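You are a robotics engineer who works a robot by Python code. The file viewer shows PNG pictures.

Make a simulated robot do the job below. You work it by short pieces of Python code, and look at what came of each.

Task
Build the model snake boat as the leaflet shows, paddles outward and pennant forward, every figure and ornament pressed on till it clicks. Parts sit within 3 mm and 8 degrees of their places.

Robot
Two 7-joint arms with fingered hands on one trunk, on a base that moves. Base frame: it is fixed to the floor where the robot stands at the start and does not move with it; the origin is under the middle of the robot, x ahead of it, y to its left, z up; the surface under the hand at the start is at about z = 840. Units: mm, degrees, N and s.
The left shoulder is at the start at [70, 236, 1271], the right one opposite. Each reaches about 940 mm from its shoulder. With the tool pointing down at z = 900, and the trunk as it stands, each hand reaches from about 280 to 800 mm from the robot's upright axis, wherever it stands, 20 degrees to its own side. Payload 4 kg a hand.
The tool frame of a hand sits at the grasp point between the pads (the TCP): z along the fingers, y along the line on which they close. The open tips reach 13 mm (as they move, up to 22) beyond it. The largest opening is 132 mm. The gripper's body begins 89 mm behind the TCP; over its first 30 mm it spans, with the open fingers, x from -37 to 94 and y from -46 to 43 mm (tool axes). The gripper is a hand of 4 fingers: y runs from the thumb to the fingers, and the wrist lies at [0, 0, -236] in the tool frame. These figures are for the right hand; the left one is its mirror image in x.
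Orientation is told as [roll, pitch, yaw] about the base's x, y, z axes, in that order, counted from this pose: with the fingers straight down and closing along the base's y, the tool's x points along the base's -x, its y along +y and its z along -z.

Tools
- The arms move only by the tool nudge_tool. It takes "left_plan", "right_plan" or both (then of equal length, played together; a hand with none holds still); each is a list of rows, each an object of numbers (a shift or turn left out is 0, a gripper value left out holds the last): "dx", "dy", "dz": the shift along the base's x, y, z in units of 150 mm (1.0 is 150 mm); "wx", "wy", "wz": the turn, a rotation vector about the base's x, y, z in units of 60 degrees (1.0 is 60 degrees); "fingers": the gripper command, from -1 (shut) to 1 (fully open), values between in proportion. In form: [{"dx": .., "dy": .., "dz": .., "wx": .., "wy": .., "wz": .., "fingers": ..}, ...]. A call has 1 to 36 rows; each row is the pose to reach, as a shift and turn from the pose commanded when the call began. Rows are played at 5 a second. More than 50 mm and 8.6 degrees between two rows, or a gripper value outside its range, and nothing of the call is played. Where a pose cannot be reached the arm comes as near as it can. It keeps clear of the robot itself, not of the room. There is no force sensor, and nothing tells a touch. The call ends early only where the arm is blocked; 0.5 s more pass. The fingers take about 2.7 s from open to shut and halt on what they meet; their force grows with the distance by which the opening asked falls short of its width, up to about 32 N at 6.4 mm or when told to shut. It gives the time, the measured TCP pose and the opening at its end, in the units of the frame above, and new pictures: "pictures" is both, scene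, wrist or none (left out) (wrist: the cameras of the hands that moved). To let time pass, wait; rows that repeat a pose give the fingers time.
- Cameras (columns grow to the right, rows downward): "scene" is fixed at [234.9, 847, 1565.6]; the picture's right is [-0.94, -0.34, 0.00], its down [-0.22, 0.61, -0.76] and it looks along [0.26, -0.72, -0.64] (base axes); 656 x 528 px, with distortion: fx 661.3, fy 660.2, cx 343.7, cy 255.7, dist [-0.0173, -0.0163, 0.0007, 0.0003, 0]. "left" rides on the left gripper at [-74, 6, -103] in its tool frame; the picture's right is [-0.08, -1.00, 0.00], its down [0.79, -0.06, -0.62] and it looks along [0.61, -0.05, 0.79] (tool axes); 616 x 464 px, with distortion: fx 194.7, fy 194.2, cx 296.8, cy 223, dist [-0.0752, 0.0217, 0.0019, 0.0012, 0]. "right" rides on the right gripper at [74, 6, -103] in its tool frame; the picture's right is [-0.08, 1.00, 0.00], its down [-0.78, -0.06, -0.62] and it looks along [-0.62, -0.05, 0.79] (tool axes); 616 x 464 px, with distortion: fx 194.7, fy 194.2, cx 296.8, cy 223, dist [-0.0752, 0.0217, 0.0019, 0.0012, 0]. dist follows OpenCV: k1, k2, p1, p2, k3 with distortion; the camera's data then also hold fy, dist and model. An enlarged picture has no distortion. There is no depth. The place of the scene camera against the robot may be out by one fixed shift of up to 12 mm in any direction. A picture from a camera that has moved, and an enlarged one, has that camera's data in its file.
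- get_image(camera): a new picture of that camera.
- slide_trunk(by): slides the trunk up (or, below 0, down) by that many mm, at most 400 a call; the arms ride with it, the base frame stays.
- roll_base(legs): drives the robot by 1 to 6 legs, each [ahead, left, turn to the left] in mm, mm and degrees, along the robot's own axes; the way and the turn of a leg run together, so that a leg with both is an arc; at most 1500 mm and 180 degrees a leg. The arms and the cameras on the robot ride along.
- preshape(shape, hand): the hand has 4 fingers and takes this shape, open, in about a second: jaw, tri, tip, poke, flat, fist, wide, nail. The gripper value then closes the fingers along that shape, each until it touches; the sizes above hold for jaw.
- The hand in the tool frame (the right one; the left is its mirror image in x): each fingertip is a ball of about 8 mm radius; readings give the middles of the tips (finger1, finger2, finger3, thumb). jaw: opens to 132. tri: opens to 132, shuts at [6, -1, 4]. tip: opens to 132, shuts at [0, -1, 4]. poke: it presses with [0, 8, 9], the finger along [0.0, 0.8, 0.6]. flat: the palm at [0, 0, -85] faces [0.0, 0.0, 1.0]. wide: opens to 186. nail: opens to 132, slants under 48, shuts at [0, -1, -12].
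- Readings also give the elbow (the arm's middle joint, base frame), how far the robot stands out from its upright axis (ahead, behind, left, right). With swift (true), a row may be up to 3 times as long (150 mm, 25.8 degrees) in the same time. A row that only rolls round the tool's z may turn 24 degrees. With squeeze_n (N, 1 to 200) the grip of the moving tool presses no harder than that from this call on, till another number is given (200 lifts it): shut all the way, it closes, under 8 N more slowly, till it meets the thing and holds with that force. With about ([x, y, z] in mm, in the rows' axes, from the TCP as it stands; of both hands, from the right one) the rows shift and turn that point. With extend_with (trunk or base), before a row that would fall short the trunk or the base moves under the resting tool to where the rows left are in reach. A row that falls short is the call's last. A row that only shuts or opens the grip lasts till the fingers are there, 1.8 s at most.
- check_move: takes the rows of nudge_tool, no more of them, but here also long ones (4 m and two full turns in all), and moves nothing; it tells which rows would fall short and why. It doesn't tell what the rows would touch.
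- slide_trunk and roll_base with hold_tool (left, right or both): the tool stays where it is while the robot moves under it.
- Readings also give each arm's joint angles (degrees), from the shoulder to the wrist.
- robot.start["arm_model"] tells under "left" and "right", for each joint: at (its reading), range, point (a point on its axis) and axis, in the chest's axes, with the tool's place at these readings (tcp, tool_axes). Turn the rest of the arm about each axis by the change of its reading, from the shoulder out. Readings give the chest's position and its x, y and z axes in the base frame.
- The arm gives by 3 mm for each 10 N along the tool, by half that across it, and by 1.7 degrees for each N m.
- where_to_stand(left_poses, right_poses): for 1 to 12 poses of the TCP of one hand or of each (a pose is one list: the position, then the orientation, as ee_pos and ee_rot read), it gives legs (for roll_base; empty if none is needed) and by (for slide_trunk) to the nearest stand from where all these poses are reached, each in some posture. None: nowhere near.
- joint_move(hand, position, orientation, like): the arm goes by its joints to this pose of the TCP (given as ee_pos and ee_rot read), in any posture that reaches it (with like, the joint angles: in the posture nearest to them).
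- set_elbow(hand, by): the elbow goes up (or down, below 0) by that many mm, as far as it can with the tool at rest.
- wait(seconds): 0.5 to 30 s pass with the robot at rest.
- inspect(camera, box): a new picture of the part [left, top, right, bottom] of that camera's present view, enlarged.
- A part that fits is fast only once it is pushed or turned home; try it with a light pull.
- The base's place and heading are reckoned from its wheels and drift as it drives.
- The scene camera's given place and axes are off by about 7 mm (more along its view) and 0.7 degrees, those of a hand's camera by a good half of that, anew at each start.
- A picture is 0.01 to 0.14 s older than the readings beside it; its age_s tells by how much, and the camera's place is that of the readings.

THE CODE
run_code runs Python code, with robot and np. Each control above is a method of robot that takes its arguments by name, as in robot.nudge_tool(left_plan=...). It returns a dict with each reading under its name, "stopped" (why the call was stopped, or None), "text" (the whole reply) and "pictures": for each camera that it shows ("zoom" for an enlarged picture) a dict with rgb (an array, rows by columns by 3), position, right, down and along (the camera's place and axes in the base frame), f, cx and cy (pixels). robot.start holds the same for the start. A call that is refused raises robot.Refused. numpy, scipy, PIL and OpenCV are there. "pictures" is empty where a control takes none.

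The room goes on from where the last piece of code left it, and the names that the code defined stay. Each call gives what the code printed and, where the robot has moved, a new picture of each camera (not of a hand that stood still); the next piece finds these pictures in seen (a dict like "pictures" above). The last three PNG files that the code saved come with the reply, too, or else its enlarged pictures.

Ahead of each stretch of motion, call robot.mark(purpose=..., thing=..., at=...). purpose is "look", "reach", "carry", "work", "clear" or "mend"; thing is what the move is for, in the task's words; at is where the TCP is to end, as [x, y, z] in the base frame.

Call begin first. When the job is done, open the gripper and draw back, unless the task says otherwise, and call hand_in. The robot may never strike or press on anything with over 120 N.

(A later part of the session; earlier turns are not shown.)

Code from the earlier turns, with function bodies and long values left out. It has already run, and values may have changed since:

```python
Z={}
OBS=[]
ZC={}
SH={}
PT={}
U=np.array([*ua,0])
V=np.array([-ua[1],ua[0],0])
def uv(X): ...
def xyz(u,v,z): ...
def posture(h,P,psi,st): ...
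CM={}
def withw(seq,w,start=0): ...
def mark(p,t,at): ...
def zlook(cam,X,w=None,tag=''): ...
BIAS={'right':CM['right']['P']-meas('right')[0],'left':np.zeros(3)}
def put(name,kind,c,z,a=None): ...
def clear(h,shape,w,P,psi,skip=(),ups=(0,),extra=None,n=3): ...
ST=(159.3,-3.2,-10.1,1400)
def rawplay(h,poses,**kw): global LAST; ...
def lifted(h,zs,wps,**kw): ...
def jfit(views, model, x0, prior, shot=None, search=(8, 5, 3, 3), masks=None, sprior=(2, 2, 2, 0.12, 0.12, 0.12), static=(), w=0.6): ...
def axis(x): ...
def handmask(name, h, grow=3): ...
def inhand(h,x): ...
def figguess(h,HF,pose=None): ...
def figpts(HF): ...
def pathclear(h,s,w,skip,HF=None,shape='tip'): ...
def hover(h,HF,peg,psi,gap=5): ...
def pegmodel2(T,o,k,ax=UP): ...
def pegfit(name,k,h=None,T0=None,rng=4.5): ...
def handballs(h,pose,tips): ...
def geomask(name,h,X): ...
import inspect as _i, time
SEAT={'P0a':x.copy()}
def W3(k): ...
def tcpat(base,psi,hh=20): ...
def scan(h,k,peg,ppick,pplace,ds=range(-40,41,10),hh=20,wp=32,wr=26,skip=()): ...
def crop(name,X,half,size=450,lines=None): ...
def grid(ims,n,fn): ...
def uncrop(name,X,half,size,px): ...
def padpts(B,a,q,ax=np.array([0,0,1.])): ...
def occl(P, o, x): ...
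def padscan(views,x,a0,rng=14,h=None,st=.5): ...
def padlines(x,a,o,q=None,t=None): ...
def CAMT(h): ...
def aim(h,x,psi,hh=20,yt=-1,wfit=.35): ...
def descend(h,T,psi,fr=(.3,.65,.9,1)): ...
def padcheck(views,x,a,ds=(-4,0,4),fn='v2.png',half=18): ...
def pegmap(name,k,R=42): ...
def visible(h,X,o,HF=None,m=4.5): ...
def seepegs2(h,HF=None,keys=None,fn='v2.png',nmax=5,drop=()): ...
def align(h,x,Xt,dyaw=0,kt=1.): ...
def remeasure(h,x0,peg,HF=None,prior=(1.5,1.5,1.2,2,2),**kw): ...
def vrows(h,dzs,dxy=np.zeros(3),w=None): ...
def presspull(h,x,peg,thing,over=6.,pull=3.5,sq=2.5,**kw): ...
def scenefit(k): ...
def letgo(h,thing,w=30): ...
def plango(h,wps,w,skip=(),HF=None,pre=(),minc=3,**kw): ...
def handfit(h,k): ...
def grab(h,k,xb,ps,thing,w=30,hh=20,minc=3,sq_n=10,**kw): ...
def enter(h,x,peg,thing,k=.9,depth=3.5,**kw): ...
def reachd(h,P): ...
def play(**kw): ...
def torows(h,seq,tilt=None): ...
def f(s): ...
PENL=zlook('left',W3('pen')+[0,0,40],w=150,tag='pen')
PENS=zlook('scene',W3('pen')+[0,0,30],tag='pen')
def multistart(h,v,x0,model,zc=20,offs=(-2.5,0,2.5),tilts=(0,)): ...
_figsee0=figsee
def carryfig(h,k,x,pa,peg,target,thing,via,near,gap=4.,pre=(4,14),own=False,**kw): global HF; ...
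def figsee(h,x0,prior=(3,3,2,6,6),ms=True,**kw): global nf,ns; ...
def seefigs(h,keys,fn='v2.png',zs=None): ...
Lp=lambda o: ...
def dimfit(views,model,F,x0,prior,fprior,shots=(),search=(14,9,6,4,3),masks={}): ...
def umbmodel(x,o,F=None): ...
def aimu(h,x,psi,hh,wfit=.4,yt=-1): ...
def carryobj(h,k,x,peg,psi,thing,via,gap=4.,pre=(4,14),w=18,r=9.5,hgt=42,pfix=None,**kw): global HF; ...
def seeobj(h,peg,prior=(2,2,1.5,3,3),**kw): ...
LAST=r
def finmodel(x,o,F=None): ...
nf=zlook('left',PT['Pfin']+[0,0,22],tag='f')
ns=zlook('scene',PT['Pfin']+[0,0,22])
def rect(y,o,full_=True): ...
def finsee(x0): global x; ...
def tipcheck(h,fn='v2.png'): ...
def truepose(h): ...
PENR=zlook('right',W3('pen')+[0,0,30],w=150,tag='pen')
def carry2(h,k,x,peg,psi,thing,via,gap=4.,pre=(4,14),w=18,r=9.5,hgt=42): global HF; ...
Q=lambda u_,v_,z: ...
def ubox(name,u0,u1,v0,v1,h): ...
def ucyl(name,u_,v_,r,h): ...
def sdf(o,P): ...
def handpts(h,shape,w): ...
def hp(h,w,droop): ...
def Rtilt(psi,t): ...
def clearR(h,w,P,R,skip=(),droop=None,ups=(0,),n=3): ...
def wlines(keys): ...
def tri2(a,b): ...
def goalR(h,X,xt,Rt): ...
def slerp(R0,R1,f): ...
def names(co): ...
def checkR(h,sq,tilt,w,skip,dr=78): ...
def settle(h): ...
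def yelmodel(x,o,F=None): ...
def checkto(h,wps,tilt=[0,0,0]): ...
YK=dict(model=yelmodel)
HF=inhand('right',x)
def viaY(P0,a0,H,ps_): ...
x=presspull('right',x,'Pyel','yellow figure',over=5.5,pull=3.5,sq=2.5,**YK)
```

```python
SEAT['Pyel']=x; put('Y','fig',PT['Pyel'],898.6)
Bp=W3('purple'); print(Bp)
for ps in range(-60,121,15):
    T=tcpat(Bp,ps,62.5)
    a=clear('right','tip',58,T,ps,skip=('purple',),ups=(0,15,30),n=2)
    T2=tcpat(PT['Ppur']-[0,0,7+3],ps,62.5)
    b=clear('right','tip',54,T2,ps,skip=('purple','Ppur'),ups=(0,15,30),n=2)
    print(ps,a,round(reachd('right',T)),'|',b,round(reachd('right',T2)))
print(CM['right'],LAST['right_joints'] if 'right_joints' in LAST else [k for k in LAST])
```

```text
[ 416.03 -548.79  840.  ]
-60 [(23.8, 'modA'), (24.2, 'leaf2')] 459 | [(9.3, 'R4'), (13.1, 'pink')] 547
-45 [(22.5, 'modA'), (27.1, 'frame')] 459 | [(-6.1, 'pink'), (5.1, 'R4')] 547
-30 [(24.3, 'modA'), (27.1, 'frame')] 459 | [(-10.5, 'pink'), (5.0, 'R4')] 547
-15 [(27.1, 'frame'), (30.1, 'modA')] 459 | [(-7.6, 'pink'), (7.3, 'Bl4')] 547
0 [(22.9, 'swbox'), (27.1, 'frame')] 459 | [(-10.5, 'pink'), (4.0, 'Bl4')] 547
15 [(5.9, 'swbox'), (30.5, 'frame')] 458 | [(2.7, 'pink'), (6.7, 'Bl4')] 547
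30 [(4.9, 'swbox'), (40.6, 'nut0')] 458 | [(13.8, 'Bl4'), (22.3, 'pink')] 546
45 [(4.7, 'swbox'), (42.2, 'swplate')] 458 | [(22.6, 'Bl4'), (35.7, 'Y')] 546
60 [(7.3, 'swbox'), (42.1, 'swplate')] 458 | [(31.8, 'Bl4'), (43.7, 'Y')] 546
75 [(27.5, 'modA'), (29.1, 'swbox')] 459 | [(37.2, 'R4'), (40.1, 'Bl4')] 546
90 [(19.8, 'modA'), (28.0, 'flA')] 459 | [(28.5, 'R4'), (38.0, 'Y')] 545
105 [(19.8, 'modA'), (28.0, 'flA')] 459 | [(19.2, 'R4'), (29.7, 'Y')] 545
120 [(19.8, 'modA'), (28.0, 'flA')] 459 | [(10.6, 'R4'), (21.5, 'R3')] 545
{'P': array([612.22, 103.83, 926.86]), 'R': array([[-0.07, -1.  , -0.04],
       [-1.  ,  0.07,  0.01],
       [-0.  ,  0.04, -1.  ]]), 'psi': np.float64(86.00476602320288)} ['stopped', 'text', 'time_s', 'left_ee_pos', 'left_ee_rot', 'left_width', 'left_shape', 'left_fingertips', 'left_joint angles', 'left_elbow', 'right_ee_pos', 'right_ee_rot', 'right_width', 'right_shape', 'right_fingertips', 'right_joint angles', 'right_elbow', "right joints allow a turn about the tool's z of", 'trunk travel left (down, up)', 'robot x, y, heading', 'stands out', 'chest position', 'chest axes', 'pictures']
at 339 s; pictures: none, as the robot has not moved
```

```python
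print(LAST["right joints allow a turn about the tool's z of"],LAST['right_joint angles'])
print([(j['range']) for j in robot.start['arm_model']['right']['joints']] if 'joints' in robot.start['arm_model']['right'] else robot.start['arm_model']['right'])
for ps in (-15,60,75,80,90):
    T=tcpat(Bp,ps,62.5); print(ps,[np.round(v) for v in posture('right',T,ps,ST)],[np.round(v) for v in posture('right',T+[0,0,30],ps,ST)])
for ps in (70,75,78,80,82,85):
    T=tcpat(Bp,ps,62.5); print(ps,clear('right','tip',58,T,ps,skip=('purple',),ups=(0,15,30),n=3),clear('right','tip',36,T,ps,skip=('purple',),ups=(0,15,30),n=3))
```

```text
[190.0, -160.0] [82.8, -22.7, -113.3, 61.7, -68.6, 5.4, -9.6]
{'at': [129.52, 29.9, -95.58, 122.06, -83.63, 36.41, 92.53], 'range': [[-66.0, 170.0], [-23.0, 147.0], [-147.0, 147.0], [2.0, 144.0], [-84.0, 84.0], [-115.0, 115.0], [-172.0, 172.0]], 'point': [[66.1, -163.2, 0.4], [66.1, -236.5, 0.3], [135.6, -288.4, 58.0], [311.7, -382.7, 200.1], [343.1, -102.6, 194.3], [389.9, -100.4, 131.3], [390.2, -100.3, 76.3]], 'axis': [[0.0, -1.0, -0.0007], [0.6387, 0.0006, -0.7695], [0.667, -0.4989, 0.5533], [-0.5984, 0.0837, 0.7968], [0.8009, 0.035, 0.5978], [-0.0444, 0.999, 0.0011], [0.0052, 0.0013, -1.0]], 'slides': [False, False, False, False, False, False, False], 'tcp': [391.2, -100.1, -105.0], 'tool_axes': [[-1.0, -0.0002, -0.0052], [-0.0002, 1.0, 0.0013], [0.0052, 0.0013, -1.0]]}
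-15 [array([  79.,   84., -113.,  106.,  -57.,  -10.,   24.]), np.float64(27.0)] [array([  83.,   87., -112.,  109.,  -63.,  -10.,   25.]), np.float64(21.0)]
60 [array([  79.,   84., -113.,  106.,  -57.,  -10.,  -51.]), np.float64(27.0)] [array([  83.,   87., -112.,  109.,  -63.,  -10.,  -50.]), np.float64(21.0)]
75 [array([  79.,   84., -113.,  106.,  -57.,  -10.,  -66.]), np.float64(27.0)] [array([  83.,   87., -112.,  109.,  -63.,  -10.,  -65.]), np.float64(21.0)]
80 [array([  79.,   85., -113.,  106.,  -57.,  -10.,  -71.]), np.float64(27.0)] [array([  83.,   87., -112.,  109.,  -63.,  -10.,  -70.]), np.float64(21.0)]
90 [array([  79.,   85., -113.,  106.,  -57.,  -10.,  -81.]), np.float64(27.0)] [array([  83.,   87., -112.,  109.,  -63.,  -10.,  -80.]), np.float64(21.0)]
70 [(22.6, 'swbox'), (32.3, 'modA'), (36.3, 'flA')] [(22.6, 'swbox'), (32.3, 'modA'), (36.3, 'flA')]
75 [(27.5, 'modA'), (29.1, 'swbox'), (32.8, 'flA')] [(27.5, 'modA'), (29.1, 'swbox'), (32.8, 'flA')]
78 [(25.1, 'modA'), (31.0, 'flA'), (32.4, 'swbox')] [(25.1, 'modA'), (31.0, 'flA'), (32.4, 'swbox')]
80 [(23.8, 'modA'), (29.9, 'flA'), (34.5, 'row2')] [(23.8, 'modA'), (29.9, 'flA'), (34.5, 'row2')]
82 [(22.6, 'modA'), (29.0, 'flA'), (34.8, 'row2')] [(22.6, 'modA'), (29.0, 'flA'), (34.8, 'row2')]
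85 [(20.9, 'modA'), (28.2, 'flA'), (35.9, 'row2')] [(20.9, 'modA'), (28.2, 'flA'), (35.9, 'row2')]
at 339 s; pictures: none, as the robot has not moved
```

```python
ps=74
Tp=tcpat(Bp,ps,62.5)+[0,0,30]+BIAS['right']
P0=CM['right']['P'].copy()
wps=[(P0+[-2,-6,62],85),(xyz(250,-20,1010),80),(Tp+[8,35,45],ps),(Tp,ps)]
sq=lifted('right',[8,24],wps,wmax=8.2,rad=60)
print(len(sq)); pathclear('right',sq[:4],30,('Pyel',)); pathclear('right',sq[4:],58,())
print([round(reachd('right',q[0])) for q in sq])
print([np.round(uv(q[0])).tolist() for q in sq])
```

```text
21
clearance [(5.1, 'Y'), (8.3, 'Y'), (19.5, 'Y'), (42.3, 'Y')]
clearance [(36.8, 'R4'), (34.9, 'Bl4'), (38.0, 'Bl1'), (50.0, 'Bl1'), (80.3, 'Bl1'), (97.1, 'hull3'), (92.3, 'swbox'), (84.9, 'swbox'), (81.9, 'swbox'), (78.9, 'swbox'), (75.9, 'swbox'), (72.9, 'swbox'), (69.9, 'swbox'), (65.4, 'swbox'), (44.6, 'purple'), (23.0, 'purple'), (13.2, 'purple')]
[596, 590, 581, 550, 514, 480, 447, 415, 387, 366, 351, 341, 337, 337, 343, 354, 369, 388, 414, 434, 444]
[[-0.0, 1.0, 935.0], [-0.0, 1.0, 951.0], [3.0, 1.0, 970.0], [33.0, -1.0, 989.0], [74.0, -5.0, 995.0], [116.0, -8.0, 998.0], [157.0, -12.0, 1002.0], [199.0, -15.0, 1006.0], [241.0, -17.0, 1007.0], [282.0, -16.0, 1007.0], [324.0, -12.0, 1005.0], [365.0, -7.0, 1002.0], [407.0, -3.0, 999.0], [448.0, 2.0, 996.0], [490.0, 7.0, 993.0], [531.0, 11.0, 990.0], [573.0, 16.0, 987.0], [614.0, 20.0, 982.0], [653.0, 25.0, 968.0], [672.0, 26.0, 947.0], [680.0, 27.0, 936.0]]
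at 339 s; pictures: none, as the robot has not moved
```

```python
letgo('right','yellow figure',30)
sq=lifted('right',[8,24],wps,wmax=8.2,rad=60)
mark('reach','purple umbrella',Tp)
play(right=withw(sq,58,4),tilt=[0,0,0])
time.sleep(.8)
UK=dict(model=umbmodel,zc=45)
xb=figsee('right',np.r_[Bp,0,0],prior=(5,5,.8,.3,.3),w=150,**UK)
```

```text
right t 340.6 stopped None pos [608.7, 104.5, 927.8] meas-cmd [-3.52  0.67 -0.06] rot [1.9, -0.3, 86.0] w 30.7
right t 345.9 rows 21 stopped None pos [ 415.1 -547.3  937.4] meas-cmd [-1.97  1.52  1.  ] rot [0.2, 0.0, 73.9] w 57.3 q [96, 87, -124, 110, -64, -9, -63]
rm183zf n=64/66 med=0.97 | sm183z n=78/90 med=0.47 shot [ 2.05  0.87 -1.08 -0.02  0.06 -0.  ]
base [678.52  25.06 839.64] tilt uv [2.29 0.87] in tool [-2.11  1.57 97.26] axis [ 2.4  -0.57]
at 346 s; pictures: scene, right, v1.png
```

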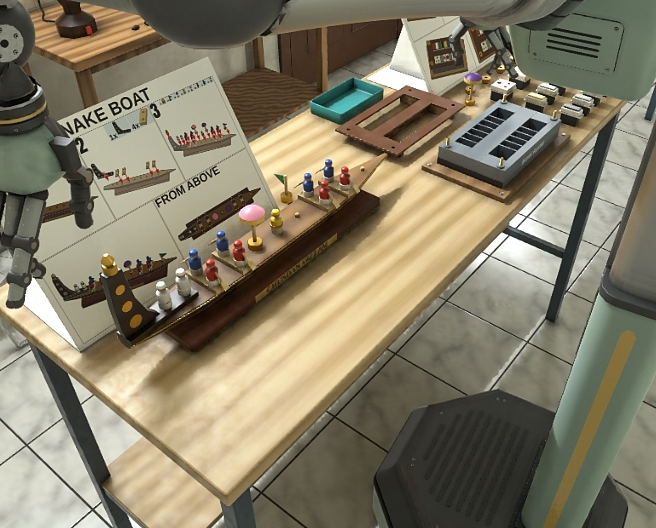

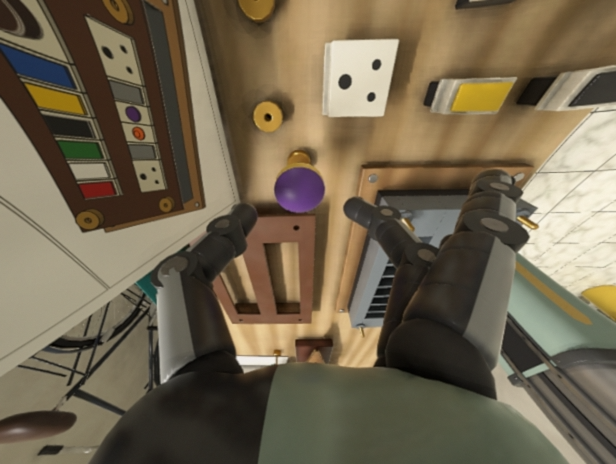

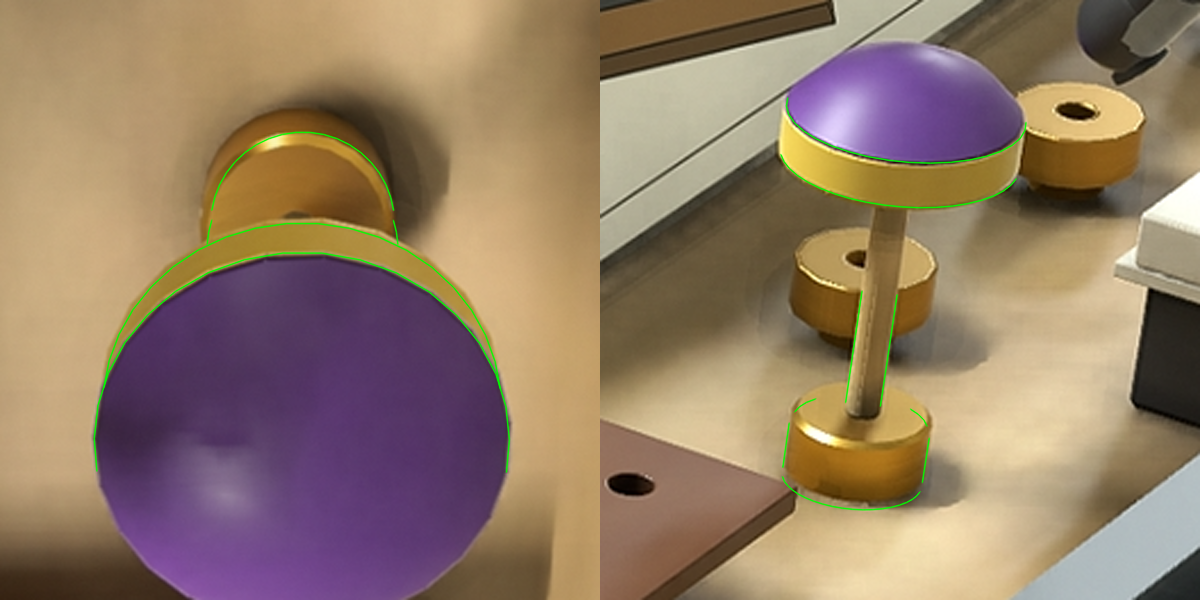

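```python
c=xb[:3]+axis(xb)*62
x0=np.r_[c[:2],840.3,0,0]
xb=figsee('right',x0,prior=(2,2,1,.1,.1),ms=False,new=False,search=(7,5,3,3),**UK)
print(aimu('right',xb,74,62.5,yt=-1.3), CM['right']['P'])
```

```text
rm183zf n=66/66 med=0.49 | sm183z n=90/90 med=0.36 shot [ 2.11  0.88 -0.66  0.04 -0.03 -0.01]
base [681.2   26.2  840.01] tilt uv [-0.06  0.01] in tool [ 0.93  0.84 97.41] axis [-0.07  0.11]
in tool [ 0.86  0.96 34.91] -> [ 0.97  0.97 34.7 ]
(array([ 414.55, -549.1 ,  906.  ]), np.float64(74.10824994966424)) [ 417.07 -548.82  936.4 ]
at 346 s; pictures: v1.png
```

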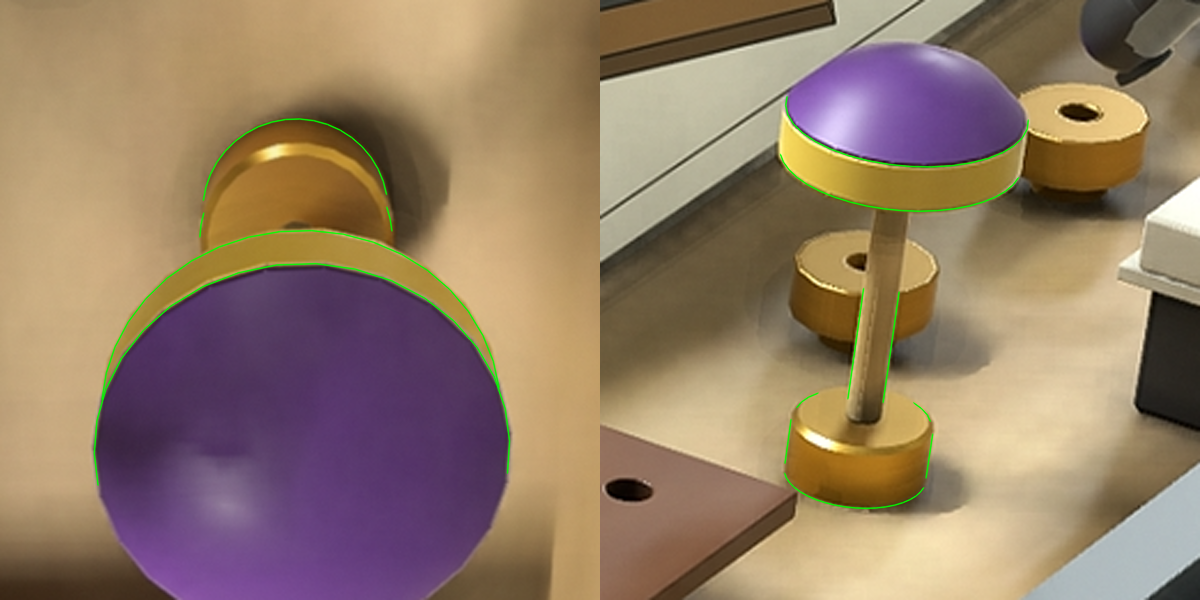

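```python
T,a=aimu('right',xb,74,62.5,yt=-1.3); sq=descend('right',T,a)
P,R=truepose('right'); off=P-CM['right']['P']
assert pathclear('right',[(q[0]+off,q[1]) for q in sq],58,('purple',))>3
mark('reach','purple umbrella',T); play(right=sq,quiet=True); play(right=[(T,a,0)],squeeze_n=10); print(LAST['right_fingertips'])
x=figsee('right',xb,prior=(1.5,1.5,.4,2,2),ms=False,w=150,search=(9,5,3,3),**UK); print(inhand('right',x))
```

```text
in tool [ 0.86  0.96 34.91] -> [ 0.97  0.97 34.7 ]
clearance [(33.4, 'swbox'), (29.9, 'swbox'), (29.2, 'swbox'), (28.3, 'modA')]
right t 348.9 rows 1 stopped None pos [ 412.  -550.1  906.9] meas-cmd [-2.55 -1.    0.9 ] rot [0.2, 0.0, 73.9] w 35.4 q [91, 85, -126, 108, -57, -10, -64]
[[22.7, 89.8, -2.5], [0.5, 24.9, 4.7], [-22.8, 91.8, -2.8], [0.0, -27.1, 2.9]]
rm185zf n=43/66 med=1.05 | sm185z n=77/90 med=0.42 shot [ 0.8  -1.2   1.35  0.05  0.05 -0.  ]
base [681.47  25.76 840.15] tilt uv [ 0.56 -1.78] in tool [-3.77 -2.48 67.81] axis [0.51 2.09]
{'p': array([-3.77, -2.48, 67.81]), 'ax': array([ 0.01,  0.04, -1.  ])}
at 349 s; pictures: scene, right, v1.png
```

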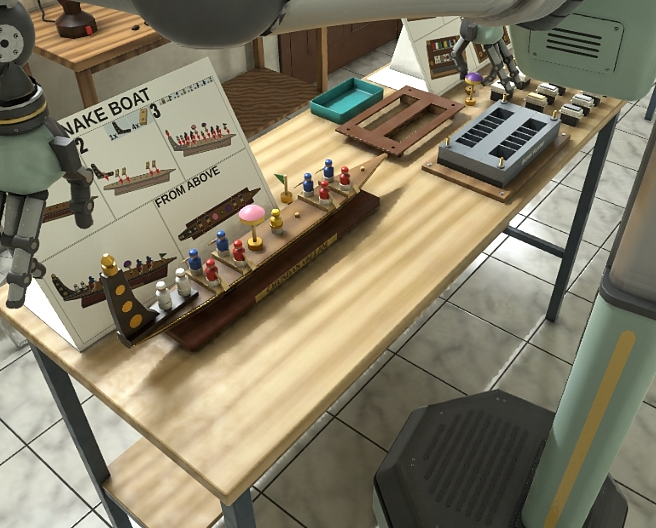

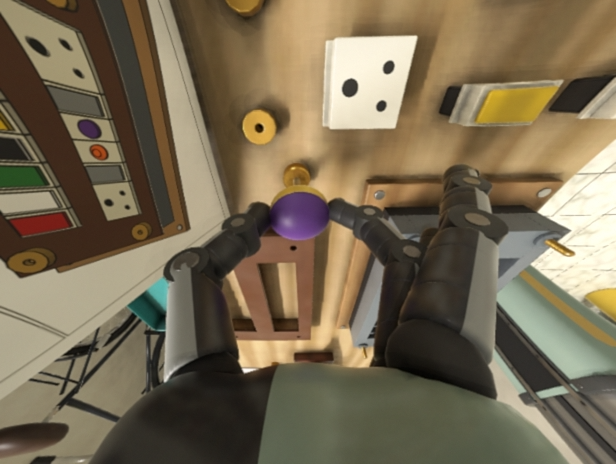

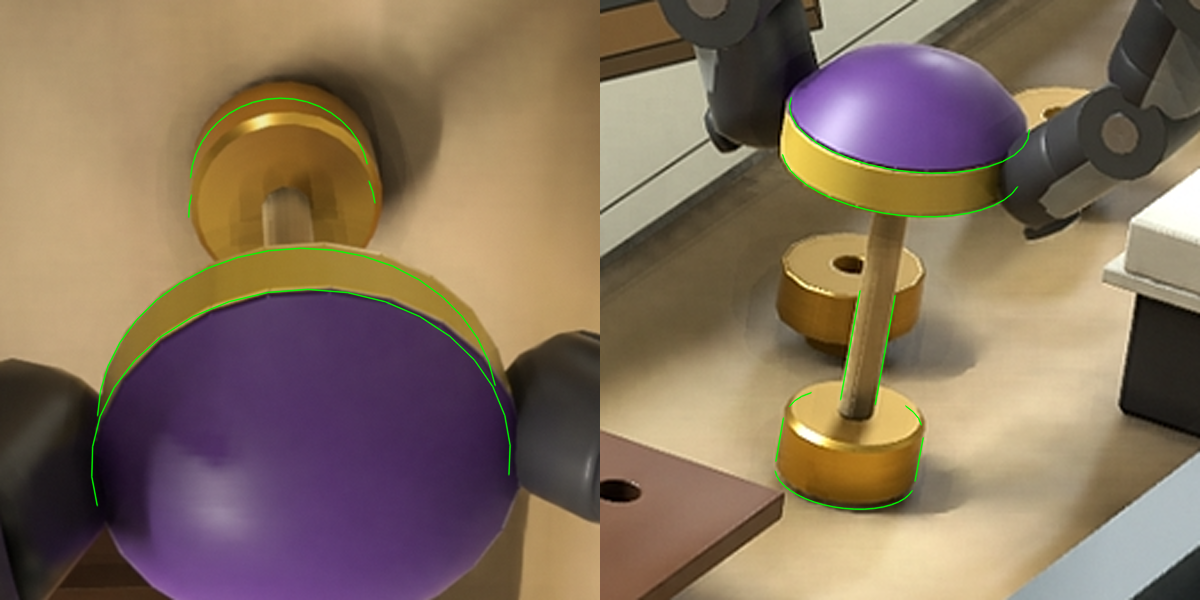

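```python
x=figsee('right',x,prior=(2,2,.6,3,3),ms=True,new=False,search=(20,14,9,5,3,3),**UK); print(inhand('right',x))
```

```text
rm185zf n=54/66 med=1.05 | sm185z n=72/90 med=0.56 shot [ 1.54 -0.16 -1.47 -0.09  0.03 -0.01]
base [679.96  25.19 839.91] tilt uv [ 2.14 -1.42] in tool [-4.44 -1.37 65.08] axis [2.22 1.74]
{'p': array([-4.44, -1.37, 65.08]), 'ax': array([ 0.04,  0.03, -1.  ])}
at 349 s; pictures: v1.png
```

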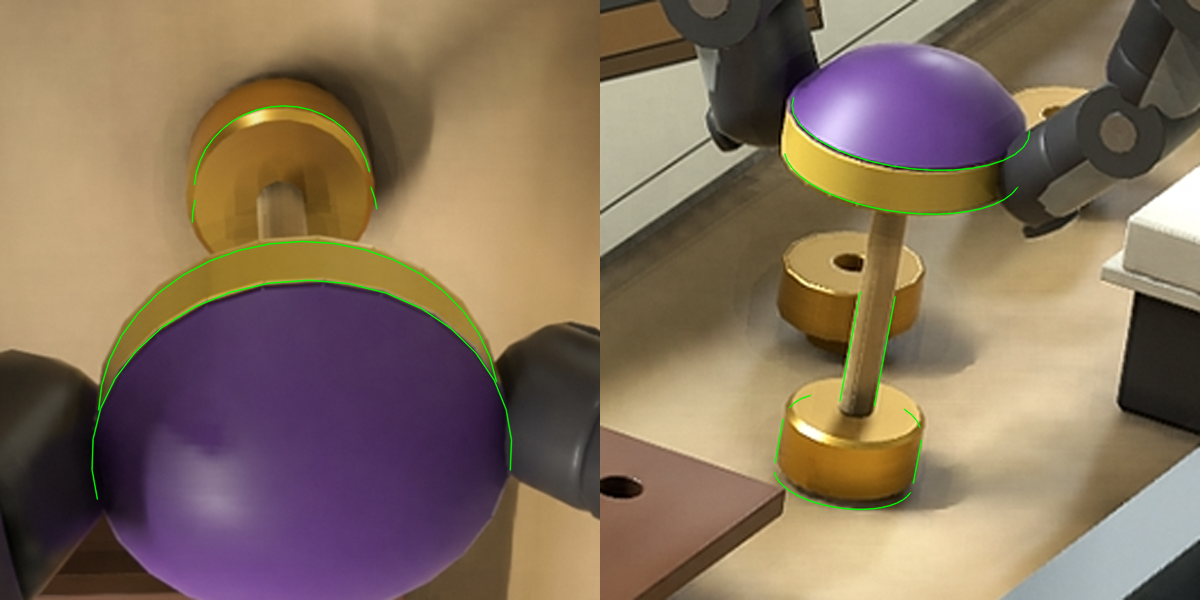

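```python
def umbsee(x0,new=True,prior=(1.5,1.5,1,1.5,1.5),fn='v1.png',h='right'):
    global nf,ns
    if new: nf=zlook(h,x0[:3]+[0,0,45],w=150,tag='f'); ns=zlook('scene',x0[:3]+[0,0,45])
    sh=ZC[nf][1]; pegs=any(ZC[o[0]][1]==sh and o[1] in PT for o in OBS)
    if not pegs: SH[sh]=np.zeros(6)
    P,R=truepose(h); M={nf:geomask(nf,h,x0[:3]+[0,0,45])}; res=[]
    c=x0[:3]+axis(x0)*62
    for da in(-1.5,0,1.5):
      for ta in(-4,-2,0,2,4):
        for tb in (-1.5,1.5):
          xs=x0.copy(); xs[3:5]+=(R@[ta,tb,0])[:2]; xs[:3]=c+R@[da,0,0]-axis(xs)*62
          xx,info=jfit([nf],umbmodel,xs,np.array([3,3,1.5,4,4.]),masks=M,search=(10,5,3)); n,N=map(int,info.split()[1][2:].split('/')); med=float(info.split()[2][4:]); res.append((n/N-med*.5,xx,info))
    res.sort(key=lambda r:-r[0]); 
    for r_ in res[:3]: print(round(r_[0],2),r_[1],r_[2][:30])
    xh=res[0][1]
    if not pegs:
        d=(c-(xh[:3]+axis(xh)*62)); SH[sh]=np.r_[d,0,0,0]; xh=np.r_[xh[:3]+d,xh[3:]]
    return _figsee0(h,xh,prior=prior,new=False,search=(7,4,3,3),fn=fn,**UK)
x=umbsee(np.r_[xb[:3],xb[3:]+(truepose('right')[1]@[0,2,0])[:2]],new=False); print(inhand('right',x))
```

```text
0.61 [ 413.03 -551.16  841.14   -1.62    1.43] rm185zf n=54/66 med=0.42 shot 
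0.59 [ 413.01 -551.2   841.16   -1.61    1.45] rm185zf n=55/66 med=0.48 shot 
0.59 [ 413.01 -551.18  841.09   -1.59    1.47] rm185zf n=55/66 med=0.48 shot 
rm185zf n=54/66 med=0.42 | sm185z n=70/90 med=0.30 shot [ 2.08  0.4  -0.92 -0.   -0.06 -0.01]
base [682.81  26.38 840.61] tilt uv [-0.73 -2.11] in tool [-0.56 -1.87 65.09] axis [-0.78  2.22]
{'p': array([-0.56, -1.87, 65.09]), 'ax': array([-0.01,  0.04, -1.  ])}
at 349 s; pictures: v1.png
```

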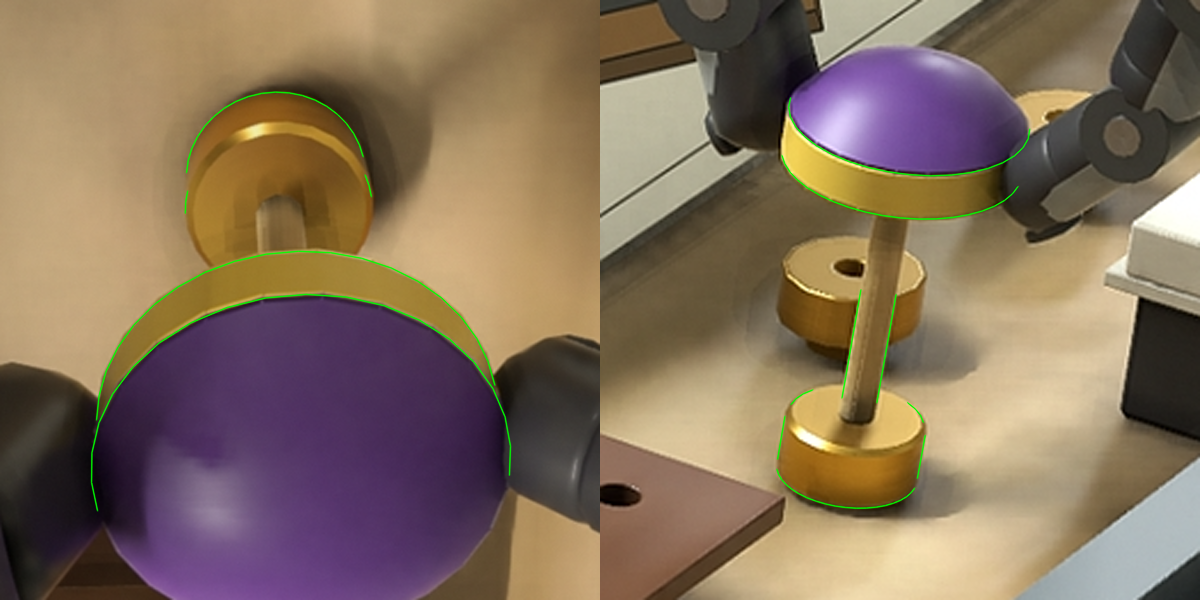

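```python
HF=inhand('right',x); HF['r']=12; HF['h']=66
def viaP(P0,a0,H,ps_):
    return [(P0+[4,16,62],a0),(xyz(540,18,1018),a0),(xyz(200,2,1036),ps_),(xyz(54,1,1034),ps_),(H+[0,0,16],ps_)]
H=hover('right',HF,'Ppur',74,4.5)+BIAS['right']
sq=plango('right',viaP(CM['right']['P'].copy(),74,H,74)+[(H,74)],36,skip=('purple','Ppur'),HF=HF,pre=(4,14),wmax=8.2,minc=-99)
print([round(reachd('right',q[0])) for q in sq]); print([np.round(uv(q[0])).tolist() for q in sq])
print(robot.check_move(right_plan=torows('right',sq)[0])['text'])
```

```text
21 rows
clearance [(29.3, 'swbox'), (29.8, 'nut0'), (33.9, 'swbox'), (43.0, 'frame'), (52.5, 'frame'), (67.9, 'frame'), (79.8, 'swbox'), (81.2, 'swbox'), (81.0, 'swbox'), (81.0, 'swbox'), (81.7, 'swbox'), (68.3, 'hull3'), (67.8, 'hull3'), (63.7, 'Ppen'), (44.2, 'Bl1'), (19.5, 'Bl1'), (23.6, 'Bl4'), (19.1, 'Bl4'), (34.6, 'Bl4'), (24.6, 'hull'), (10.8, 'hull')]
[455, 450, 437, 412, 387, 366, 349, 340, 336, 338, 344, 356, 371, 391, 413, 440, 469, 501, 531, 541, 545]
[[681.0, 25.0, 910.0], [681.0, 25.0, 920.0], [675.0, 25.0, 938.0], [655.0, 23.0, 969.0], [618.0, 22.0, 987.0], [580.0, 20.0, 1002.0], [540.0, 18.0, 1015.0], [499.0, 16.0, 1020.0], [458.0, 14.0, 1022.0], [417.0, 12.0, 1025.0], [375.0, 10.0, 1027.0], [334.0, 8.0, 1029.0], [293.0, 6.0, 1031.0], [252.0, 4.0, 1033.0], [210.0, 3.0, 1035.0], [169.0, 2.0, 1036.0], [128.0, 2.0, 1035.0], [86.0, 1.0, 1034.0], [53.0, 1.0, 1016.0], [51.0, 0.0, 988.0], [50.0, 0.0, 974.0]]
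every row is in reach
right fingertips at the last pose, as now bent (base frame): [[499.0, 59.0, 978.0], [568.0, 63.0, 970.0], [510.0, 104.0, 978.0], [618.0, 49.0, 972.0]]
at 349 s; pictures: scene
```

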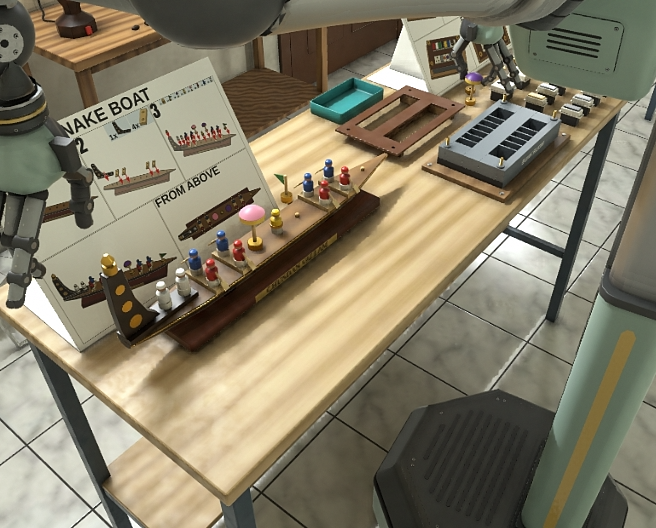

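```python
carry2('right','purple',x,'Ppur',74,'purple umbrella',viaP,gap=4.5,w=36,r=12,hgt=66)
time.sleep(.8)
seepegs2('right',HF,drop=('Ppur',))
seefigs('right',['P3f','P3n'],fn='v3.png')
x=umbsee(figguess('right',HF,truepose('right')))
print('off peg uv',np.array([(x[:3]-PT['Ppur'])@U,(x[:3]-PT['Ppur'])@V,x[2]-PT['Ppur'][2]]))
```

```text
21 rows
clearance [(29.3, 'swbox'), (29.8, 'nut0'), (34.0, 'swbox'), (43.0, 'frame'), (52.5, 'frame'), (67.9, 'frame'), (79.8, 'swbox'), (81.2, 'swbox'), (81.0, 'swbox'), (81.0, 'swbox'), (81.7, 'swbox'), (68.3, 'hull3'), (67.8, 'hull3'), (63.7, 'Ppen'), (44.3, 'Bl1'), (19.6, 'Bl1'), (23.7, 'Bl4'), (19.0, 'Bl4'), (34.1, 'Bl4'), (24.6, 'hull'), (10.8, 'hull')]
right t 354.3 rows 21 stopped None pos [595.5  54.3 975.2] meas-cmd [-1.59 -0.25  0.84] rot [2.1, -0.9, 73.7] w 35.0 q [93, -12, -113, 83, -65, 7, 12]
no pegs
P3f [-1.51 -0.96  2.13] rm186zFP3f n=78/78 med=0.94 shot [
P3n [-1.67 -0.78  1.99] rm186zFP3n n=76/78 med=0.89 shot [
localize rm186 [ 1.48  0.84 -2.02  0.01 -0.04  0.01] res {'FP3f': [0.9, 0.3], 'FP3n': [-1.0, -0.3]}
0.67 [596.36  55.9  909.88  -0.05  -0.28] rm186zf n=55/66 med=0.32 shot 
0.67 [596.36  55.87 909.93  -0.05  -0.28] rm186zf n=54/66 med=0.29 shot 
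0.67 [596.37  55.89 909.91  -0.05  -0.29] rm186zf n=54/66 med=0.30 shot 
rm186zf n=55/66 med=0.48 | sm186z n=78/90 med=0.34 | pegs [ 1.2  0.2 -0.2 -0.1] shot [ 1.6   0.92 -1.21 -0.11 -0.05  0.03]
base [ 50.27   1.93 910.17] tilt uv [-0.01 -0.08] in tool [-0.48 -1.75 65.07] axis [-0.93  2.09]
off peg uv [0.19 1.89 5.01]
at 354 s; pictures: scene, right, v3.png, v1.png
```

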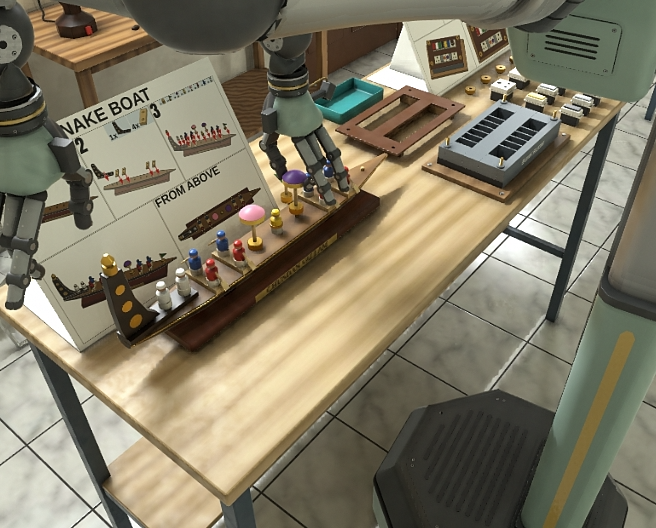

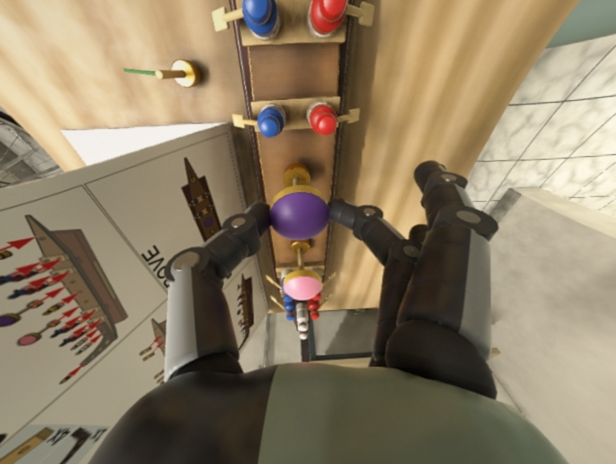

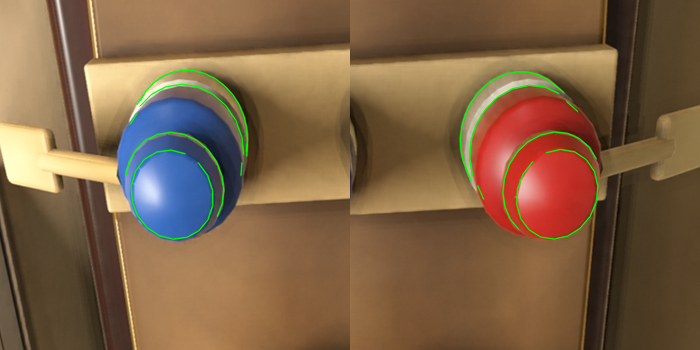

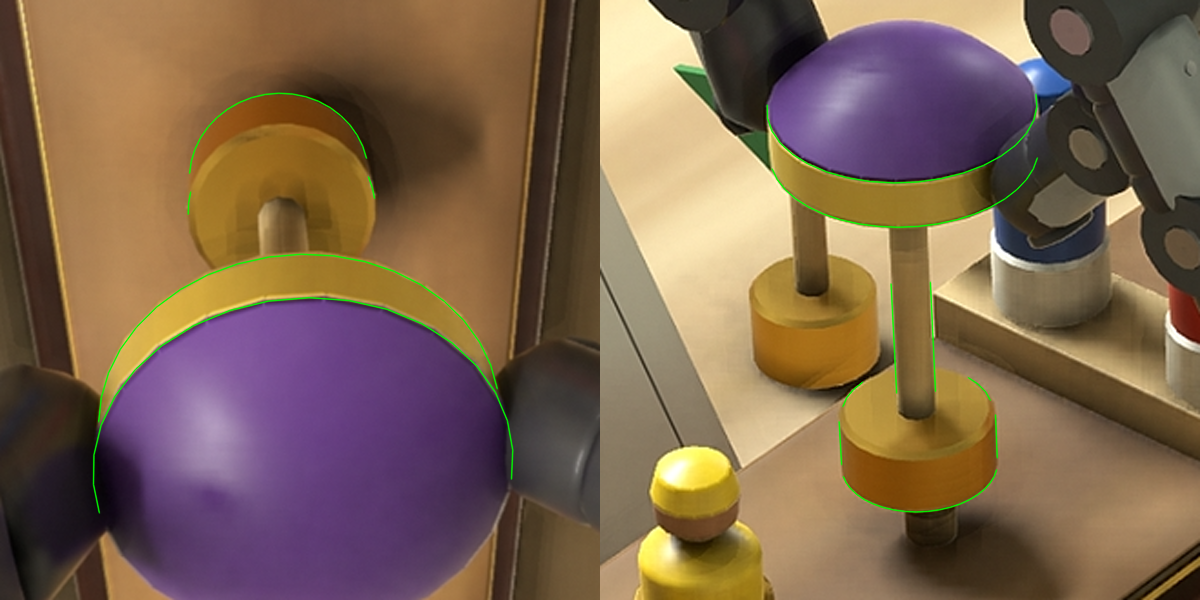

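```python
PEN1=zlook('right',W3('pen')+[0,0,30],w=110,tag='pen1')
def enteru(x,peg,thing,k=.95,depth=3.5):
    h='right'; d=(PT[peg]-x[:3])*[k,k,0]; g=x[2]-PT[peg][2]; mark('carry',thing,CM[h]['P']+d+[0,0,-g-7])
    zs_=[-max(g-1.2,0),-g-depth/2,-g-depth]
    if np.linalg.norm(d)>.7: zs_=[-max(g-2.5,0)]+zs_
    rawplay(h,vrows(h,zs_,d))
    x=figsee(h,np.r_[x[:3]+d+[0,0,-g-depth*.9],x[3:]],prior=(1,1,3,2,2),search=(9,5,3,3),ms=False,w=150,**UK); print('depth %.1f'%(PT[peg][2]-x[2])); return x
x=enteru(x,'Ppur','purple umbrella')
```

```text
right t 355.4 stopped None pos [593.8, 54.3, 966.8] meas-cmd [-1.65 -1.    0.95] rot [2.2, -0.9, 73.8] w 35.0
rm187zf n=54/66 med=0.56 | sm187z n=79/90 med=0.30 shot [-0.07 -0.2  -0.02 -0.09  0.   -0.  ]
base [ 50.57   0.04 901.41] tilt uv [-0.03 -0.08] in tool [-0.6  -1.78 65.36] axis [-0.91  2.14]
depth 3.7
at 355 s; pictures: scene, right, v1.png
```

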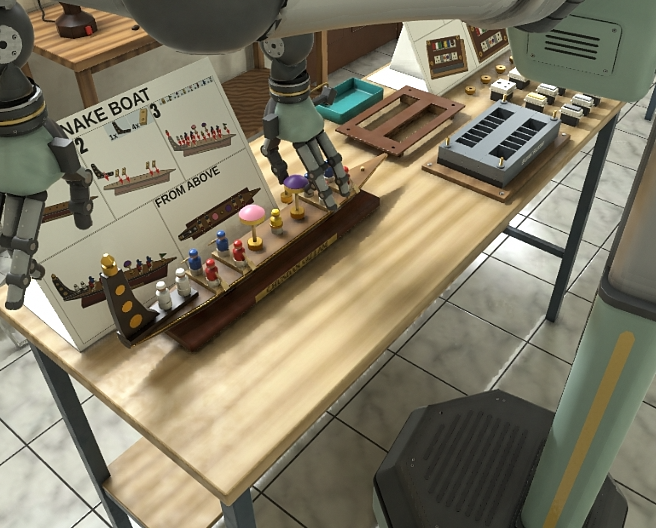

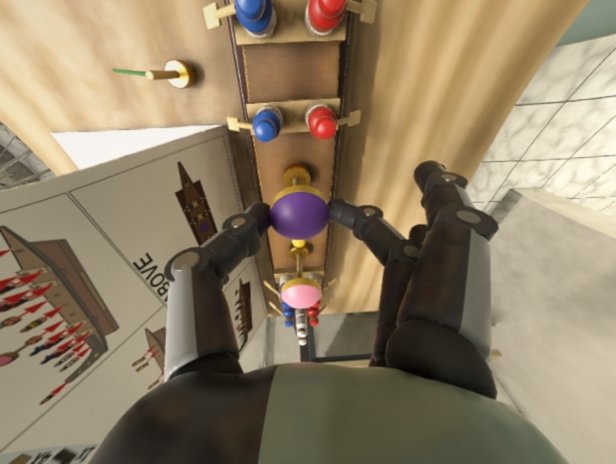

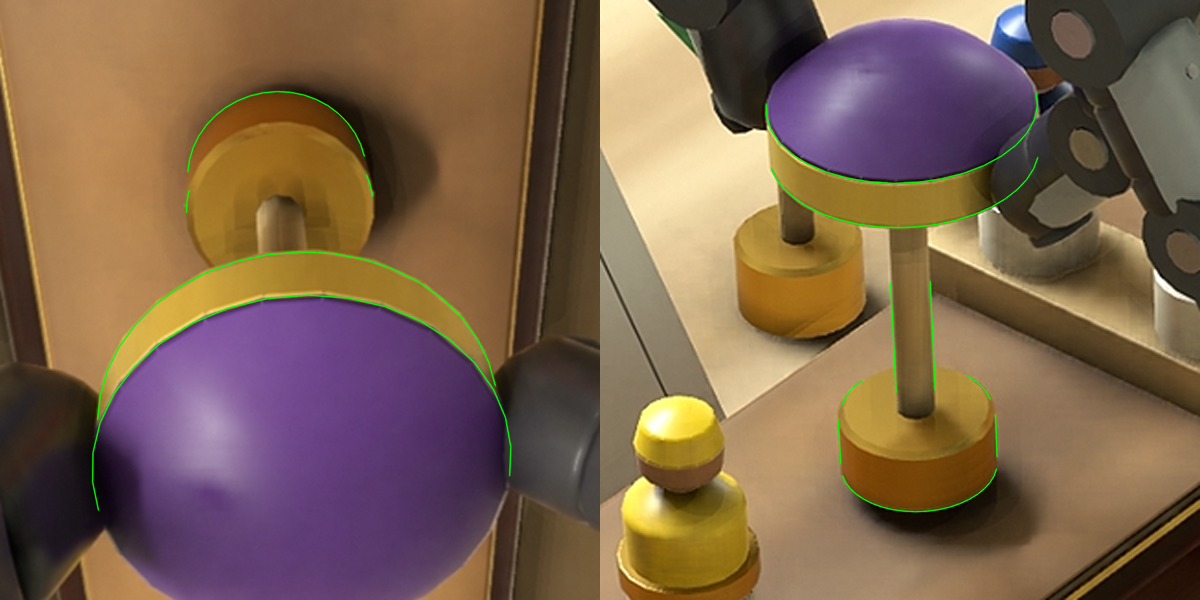

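```python
PEN2=zlook('right',W3('pen')+[0,0,30],w=110,tag='pen2')
x=presspull('right',x,'Ppur','purple umbrella',over=5,pull=3.5,w=150,ms=False,**UK)
```

```text
right t 356.6 stopped None pos [592.8, 54.7, 961.9] meas-cmd [-2.65 -0.6   4.3 ] rot [2.0, -1.0, 73.7] w 35.2
rm188zf n=53/66 med=0.56 | sm188z n=81/90 med=0.35 shot [ 1.42  1.5  -0.73 -0.01 -0.01 -0.  ]
base [ 50.49   0.46 898.13] tilt uv [-0.27 -0.05] in tool [-0.07 -1.71 63.72] axis [-1.29  1.99]
pressed depth 7.0 [[22.4, 77.2, 2.9], [0.5, 24.9, 4.7], [-23.3, 85.2, 0.9], [0.0, -27.1, 2.9]]
right t 357.8 stopped None pos [592.9, 55.3, 966.3] meas-cmd [-2.55  0.    0.2 ] rot [2.2, -0.9, 73.7] w 35.0
rm189zf n=54/66 med=0.50 | sm189z n=80/90 med=0.30 shot [ 2.12 -0.25 -0.27 -0.05 -0.05 -0.01]
base [ 50.49   0.43 898.11] tilt uv [-0.23 -0.01] in tool [-0.02 -2.54 66.73] axis [-1.14  2.16]
pulled: rise -0.02 HOLDS
at 358 s; pictures: scene, v3.png, v1.png
```

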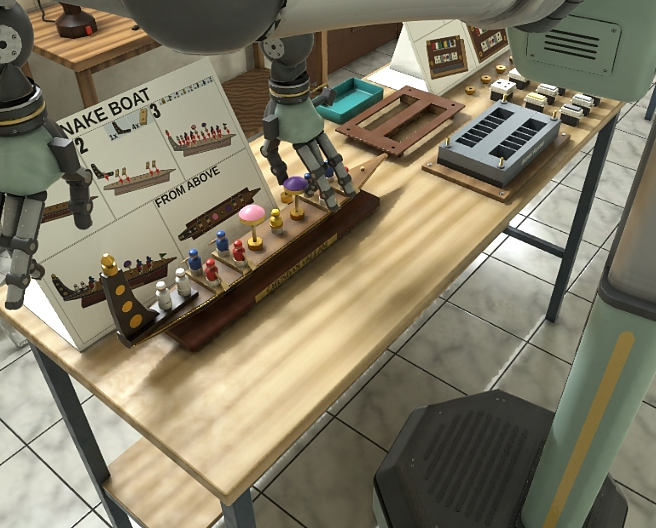

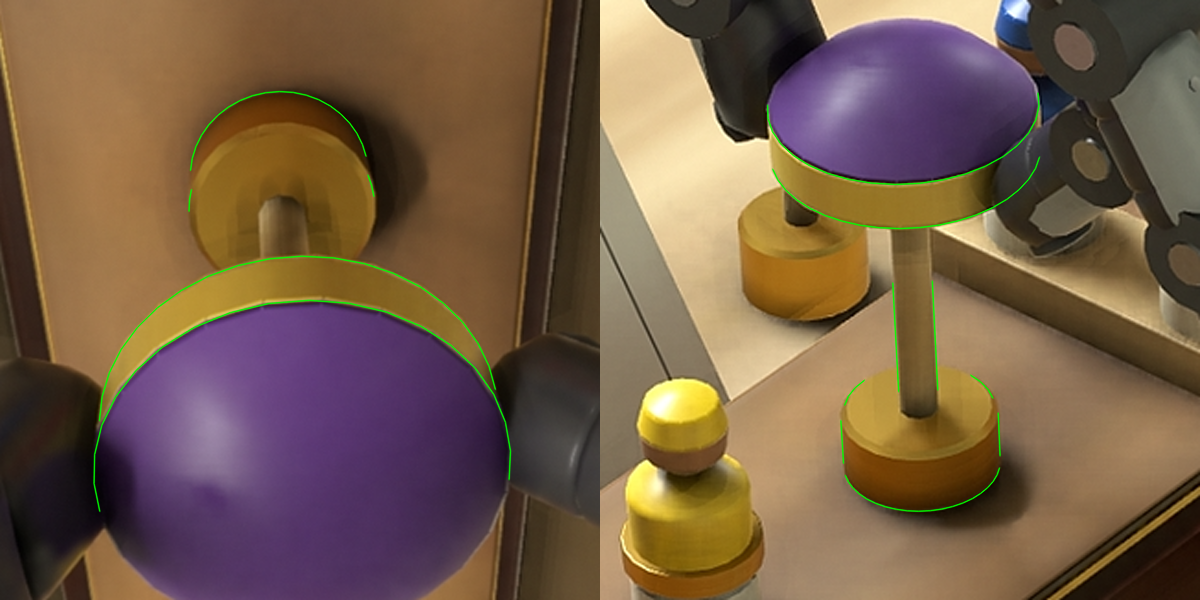

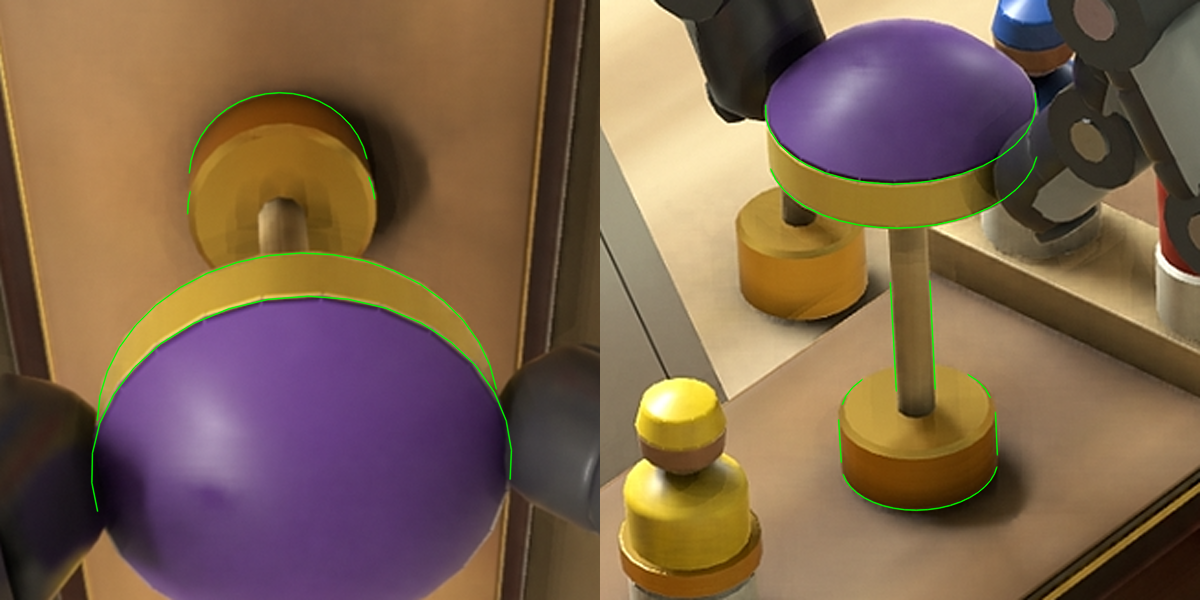

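```python
SEAT['Ppur']=x; put('purple','umb',PT['Ppur'],898.3)
print(PEN1,PEN2,PENL,PENS,PENR)
Bn=W3('pen'); print(Bn,uv(Bn))
for n in (PEN1,PEN2,PENL,PENS,PENR): print(n,ZC[n],Z[n]['rgb'].shape,SH.get(ZC[n][1]))
grid([crop(n,Bn+[0,0,28],45,520) for n in (PEN1,PEN2,PENL,PENS,PENR)],3,'v1.png')
```

```text
rm186zpen1 rm187zpen2 lm108zpen sm108zpen rm149zpen
[664.43 -53.63 841.34] [131.73 101.45 841.34]
rm186zpen1 ('right', 'rm186') (462, 616, 3) [ 1.6   0.92 -1.21 -0.11 -0.05  0.03]
rm187zpen2 ('right', 'rm187') (462, 616, 3) [-0.07 -0.2  -0.02 -0.09  0.   -0.  ]
lm108zpen ('left', 'lm108') (462, 616, 3) [ 0.71  0.11 -0.75 -0.06 -0.    0.05]
sm108zpen ('scene', 's0') (527, 656, 3) [-0.01 -0.05  0.01  0.   -0.01 -0.03]
rm149zpen ('right', 'rm149') (462, 616, 3) [-0.24  1.62 -0.48  0.01  0.    0.01]
at 358 s; pictures: v1.png
```

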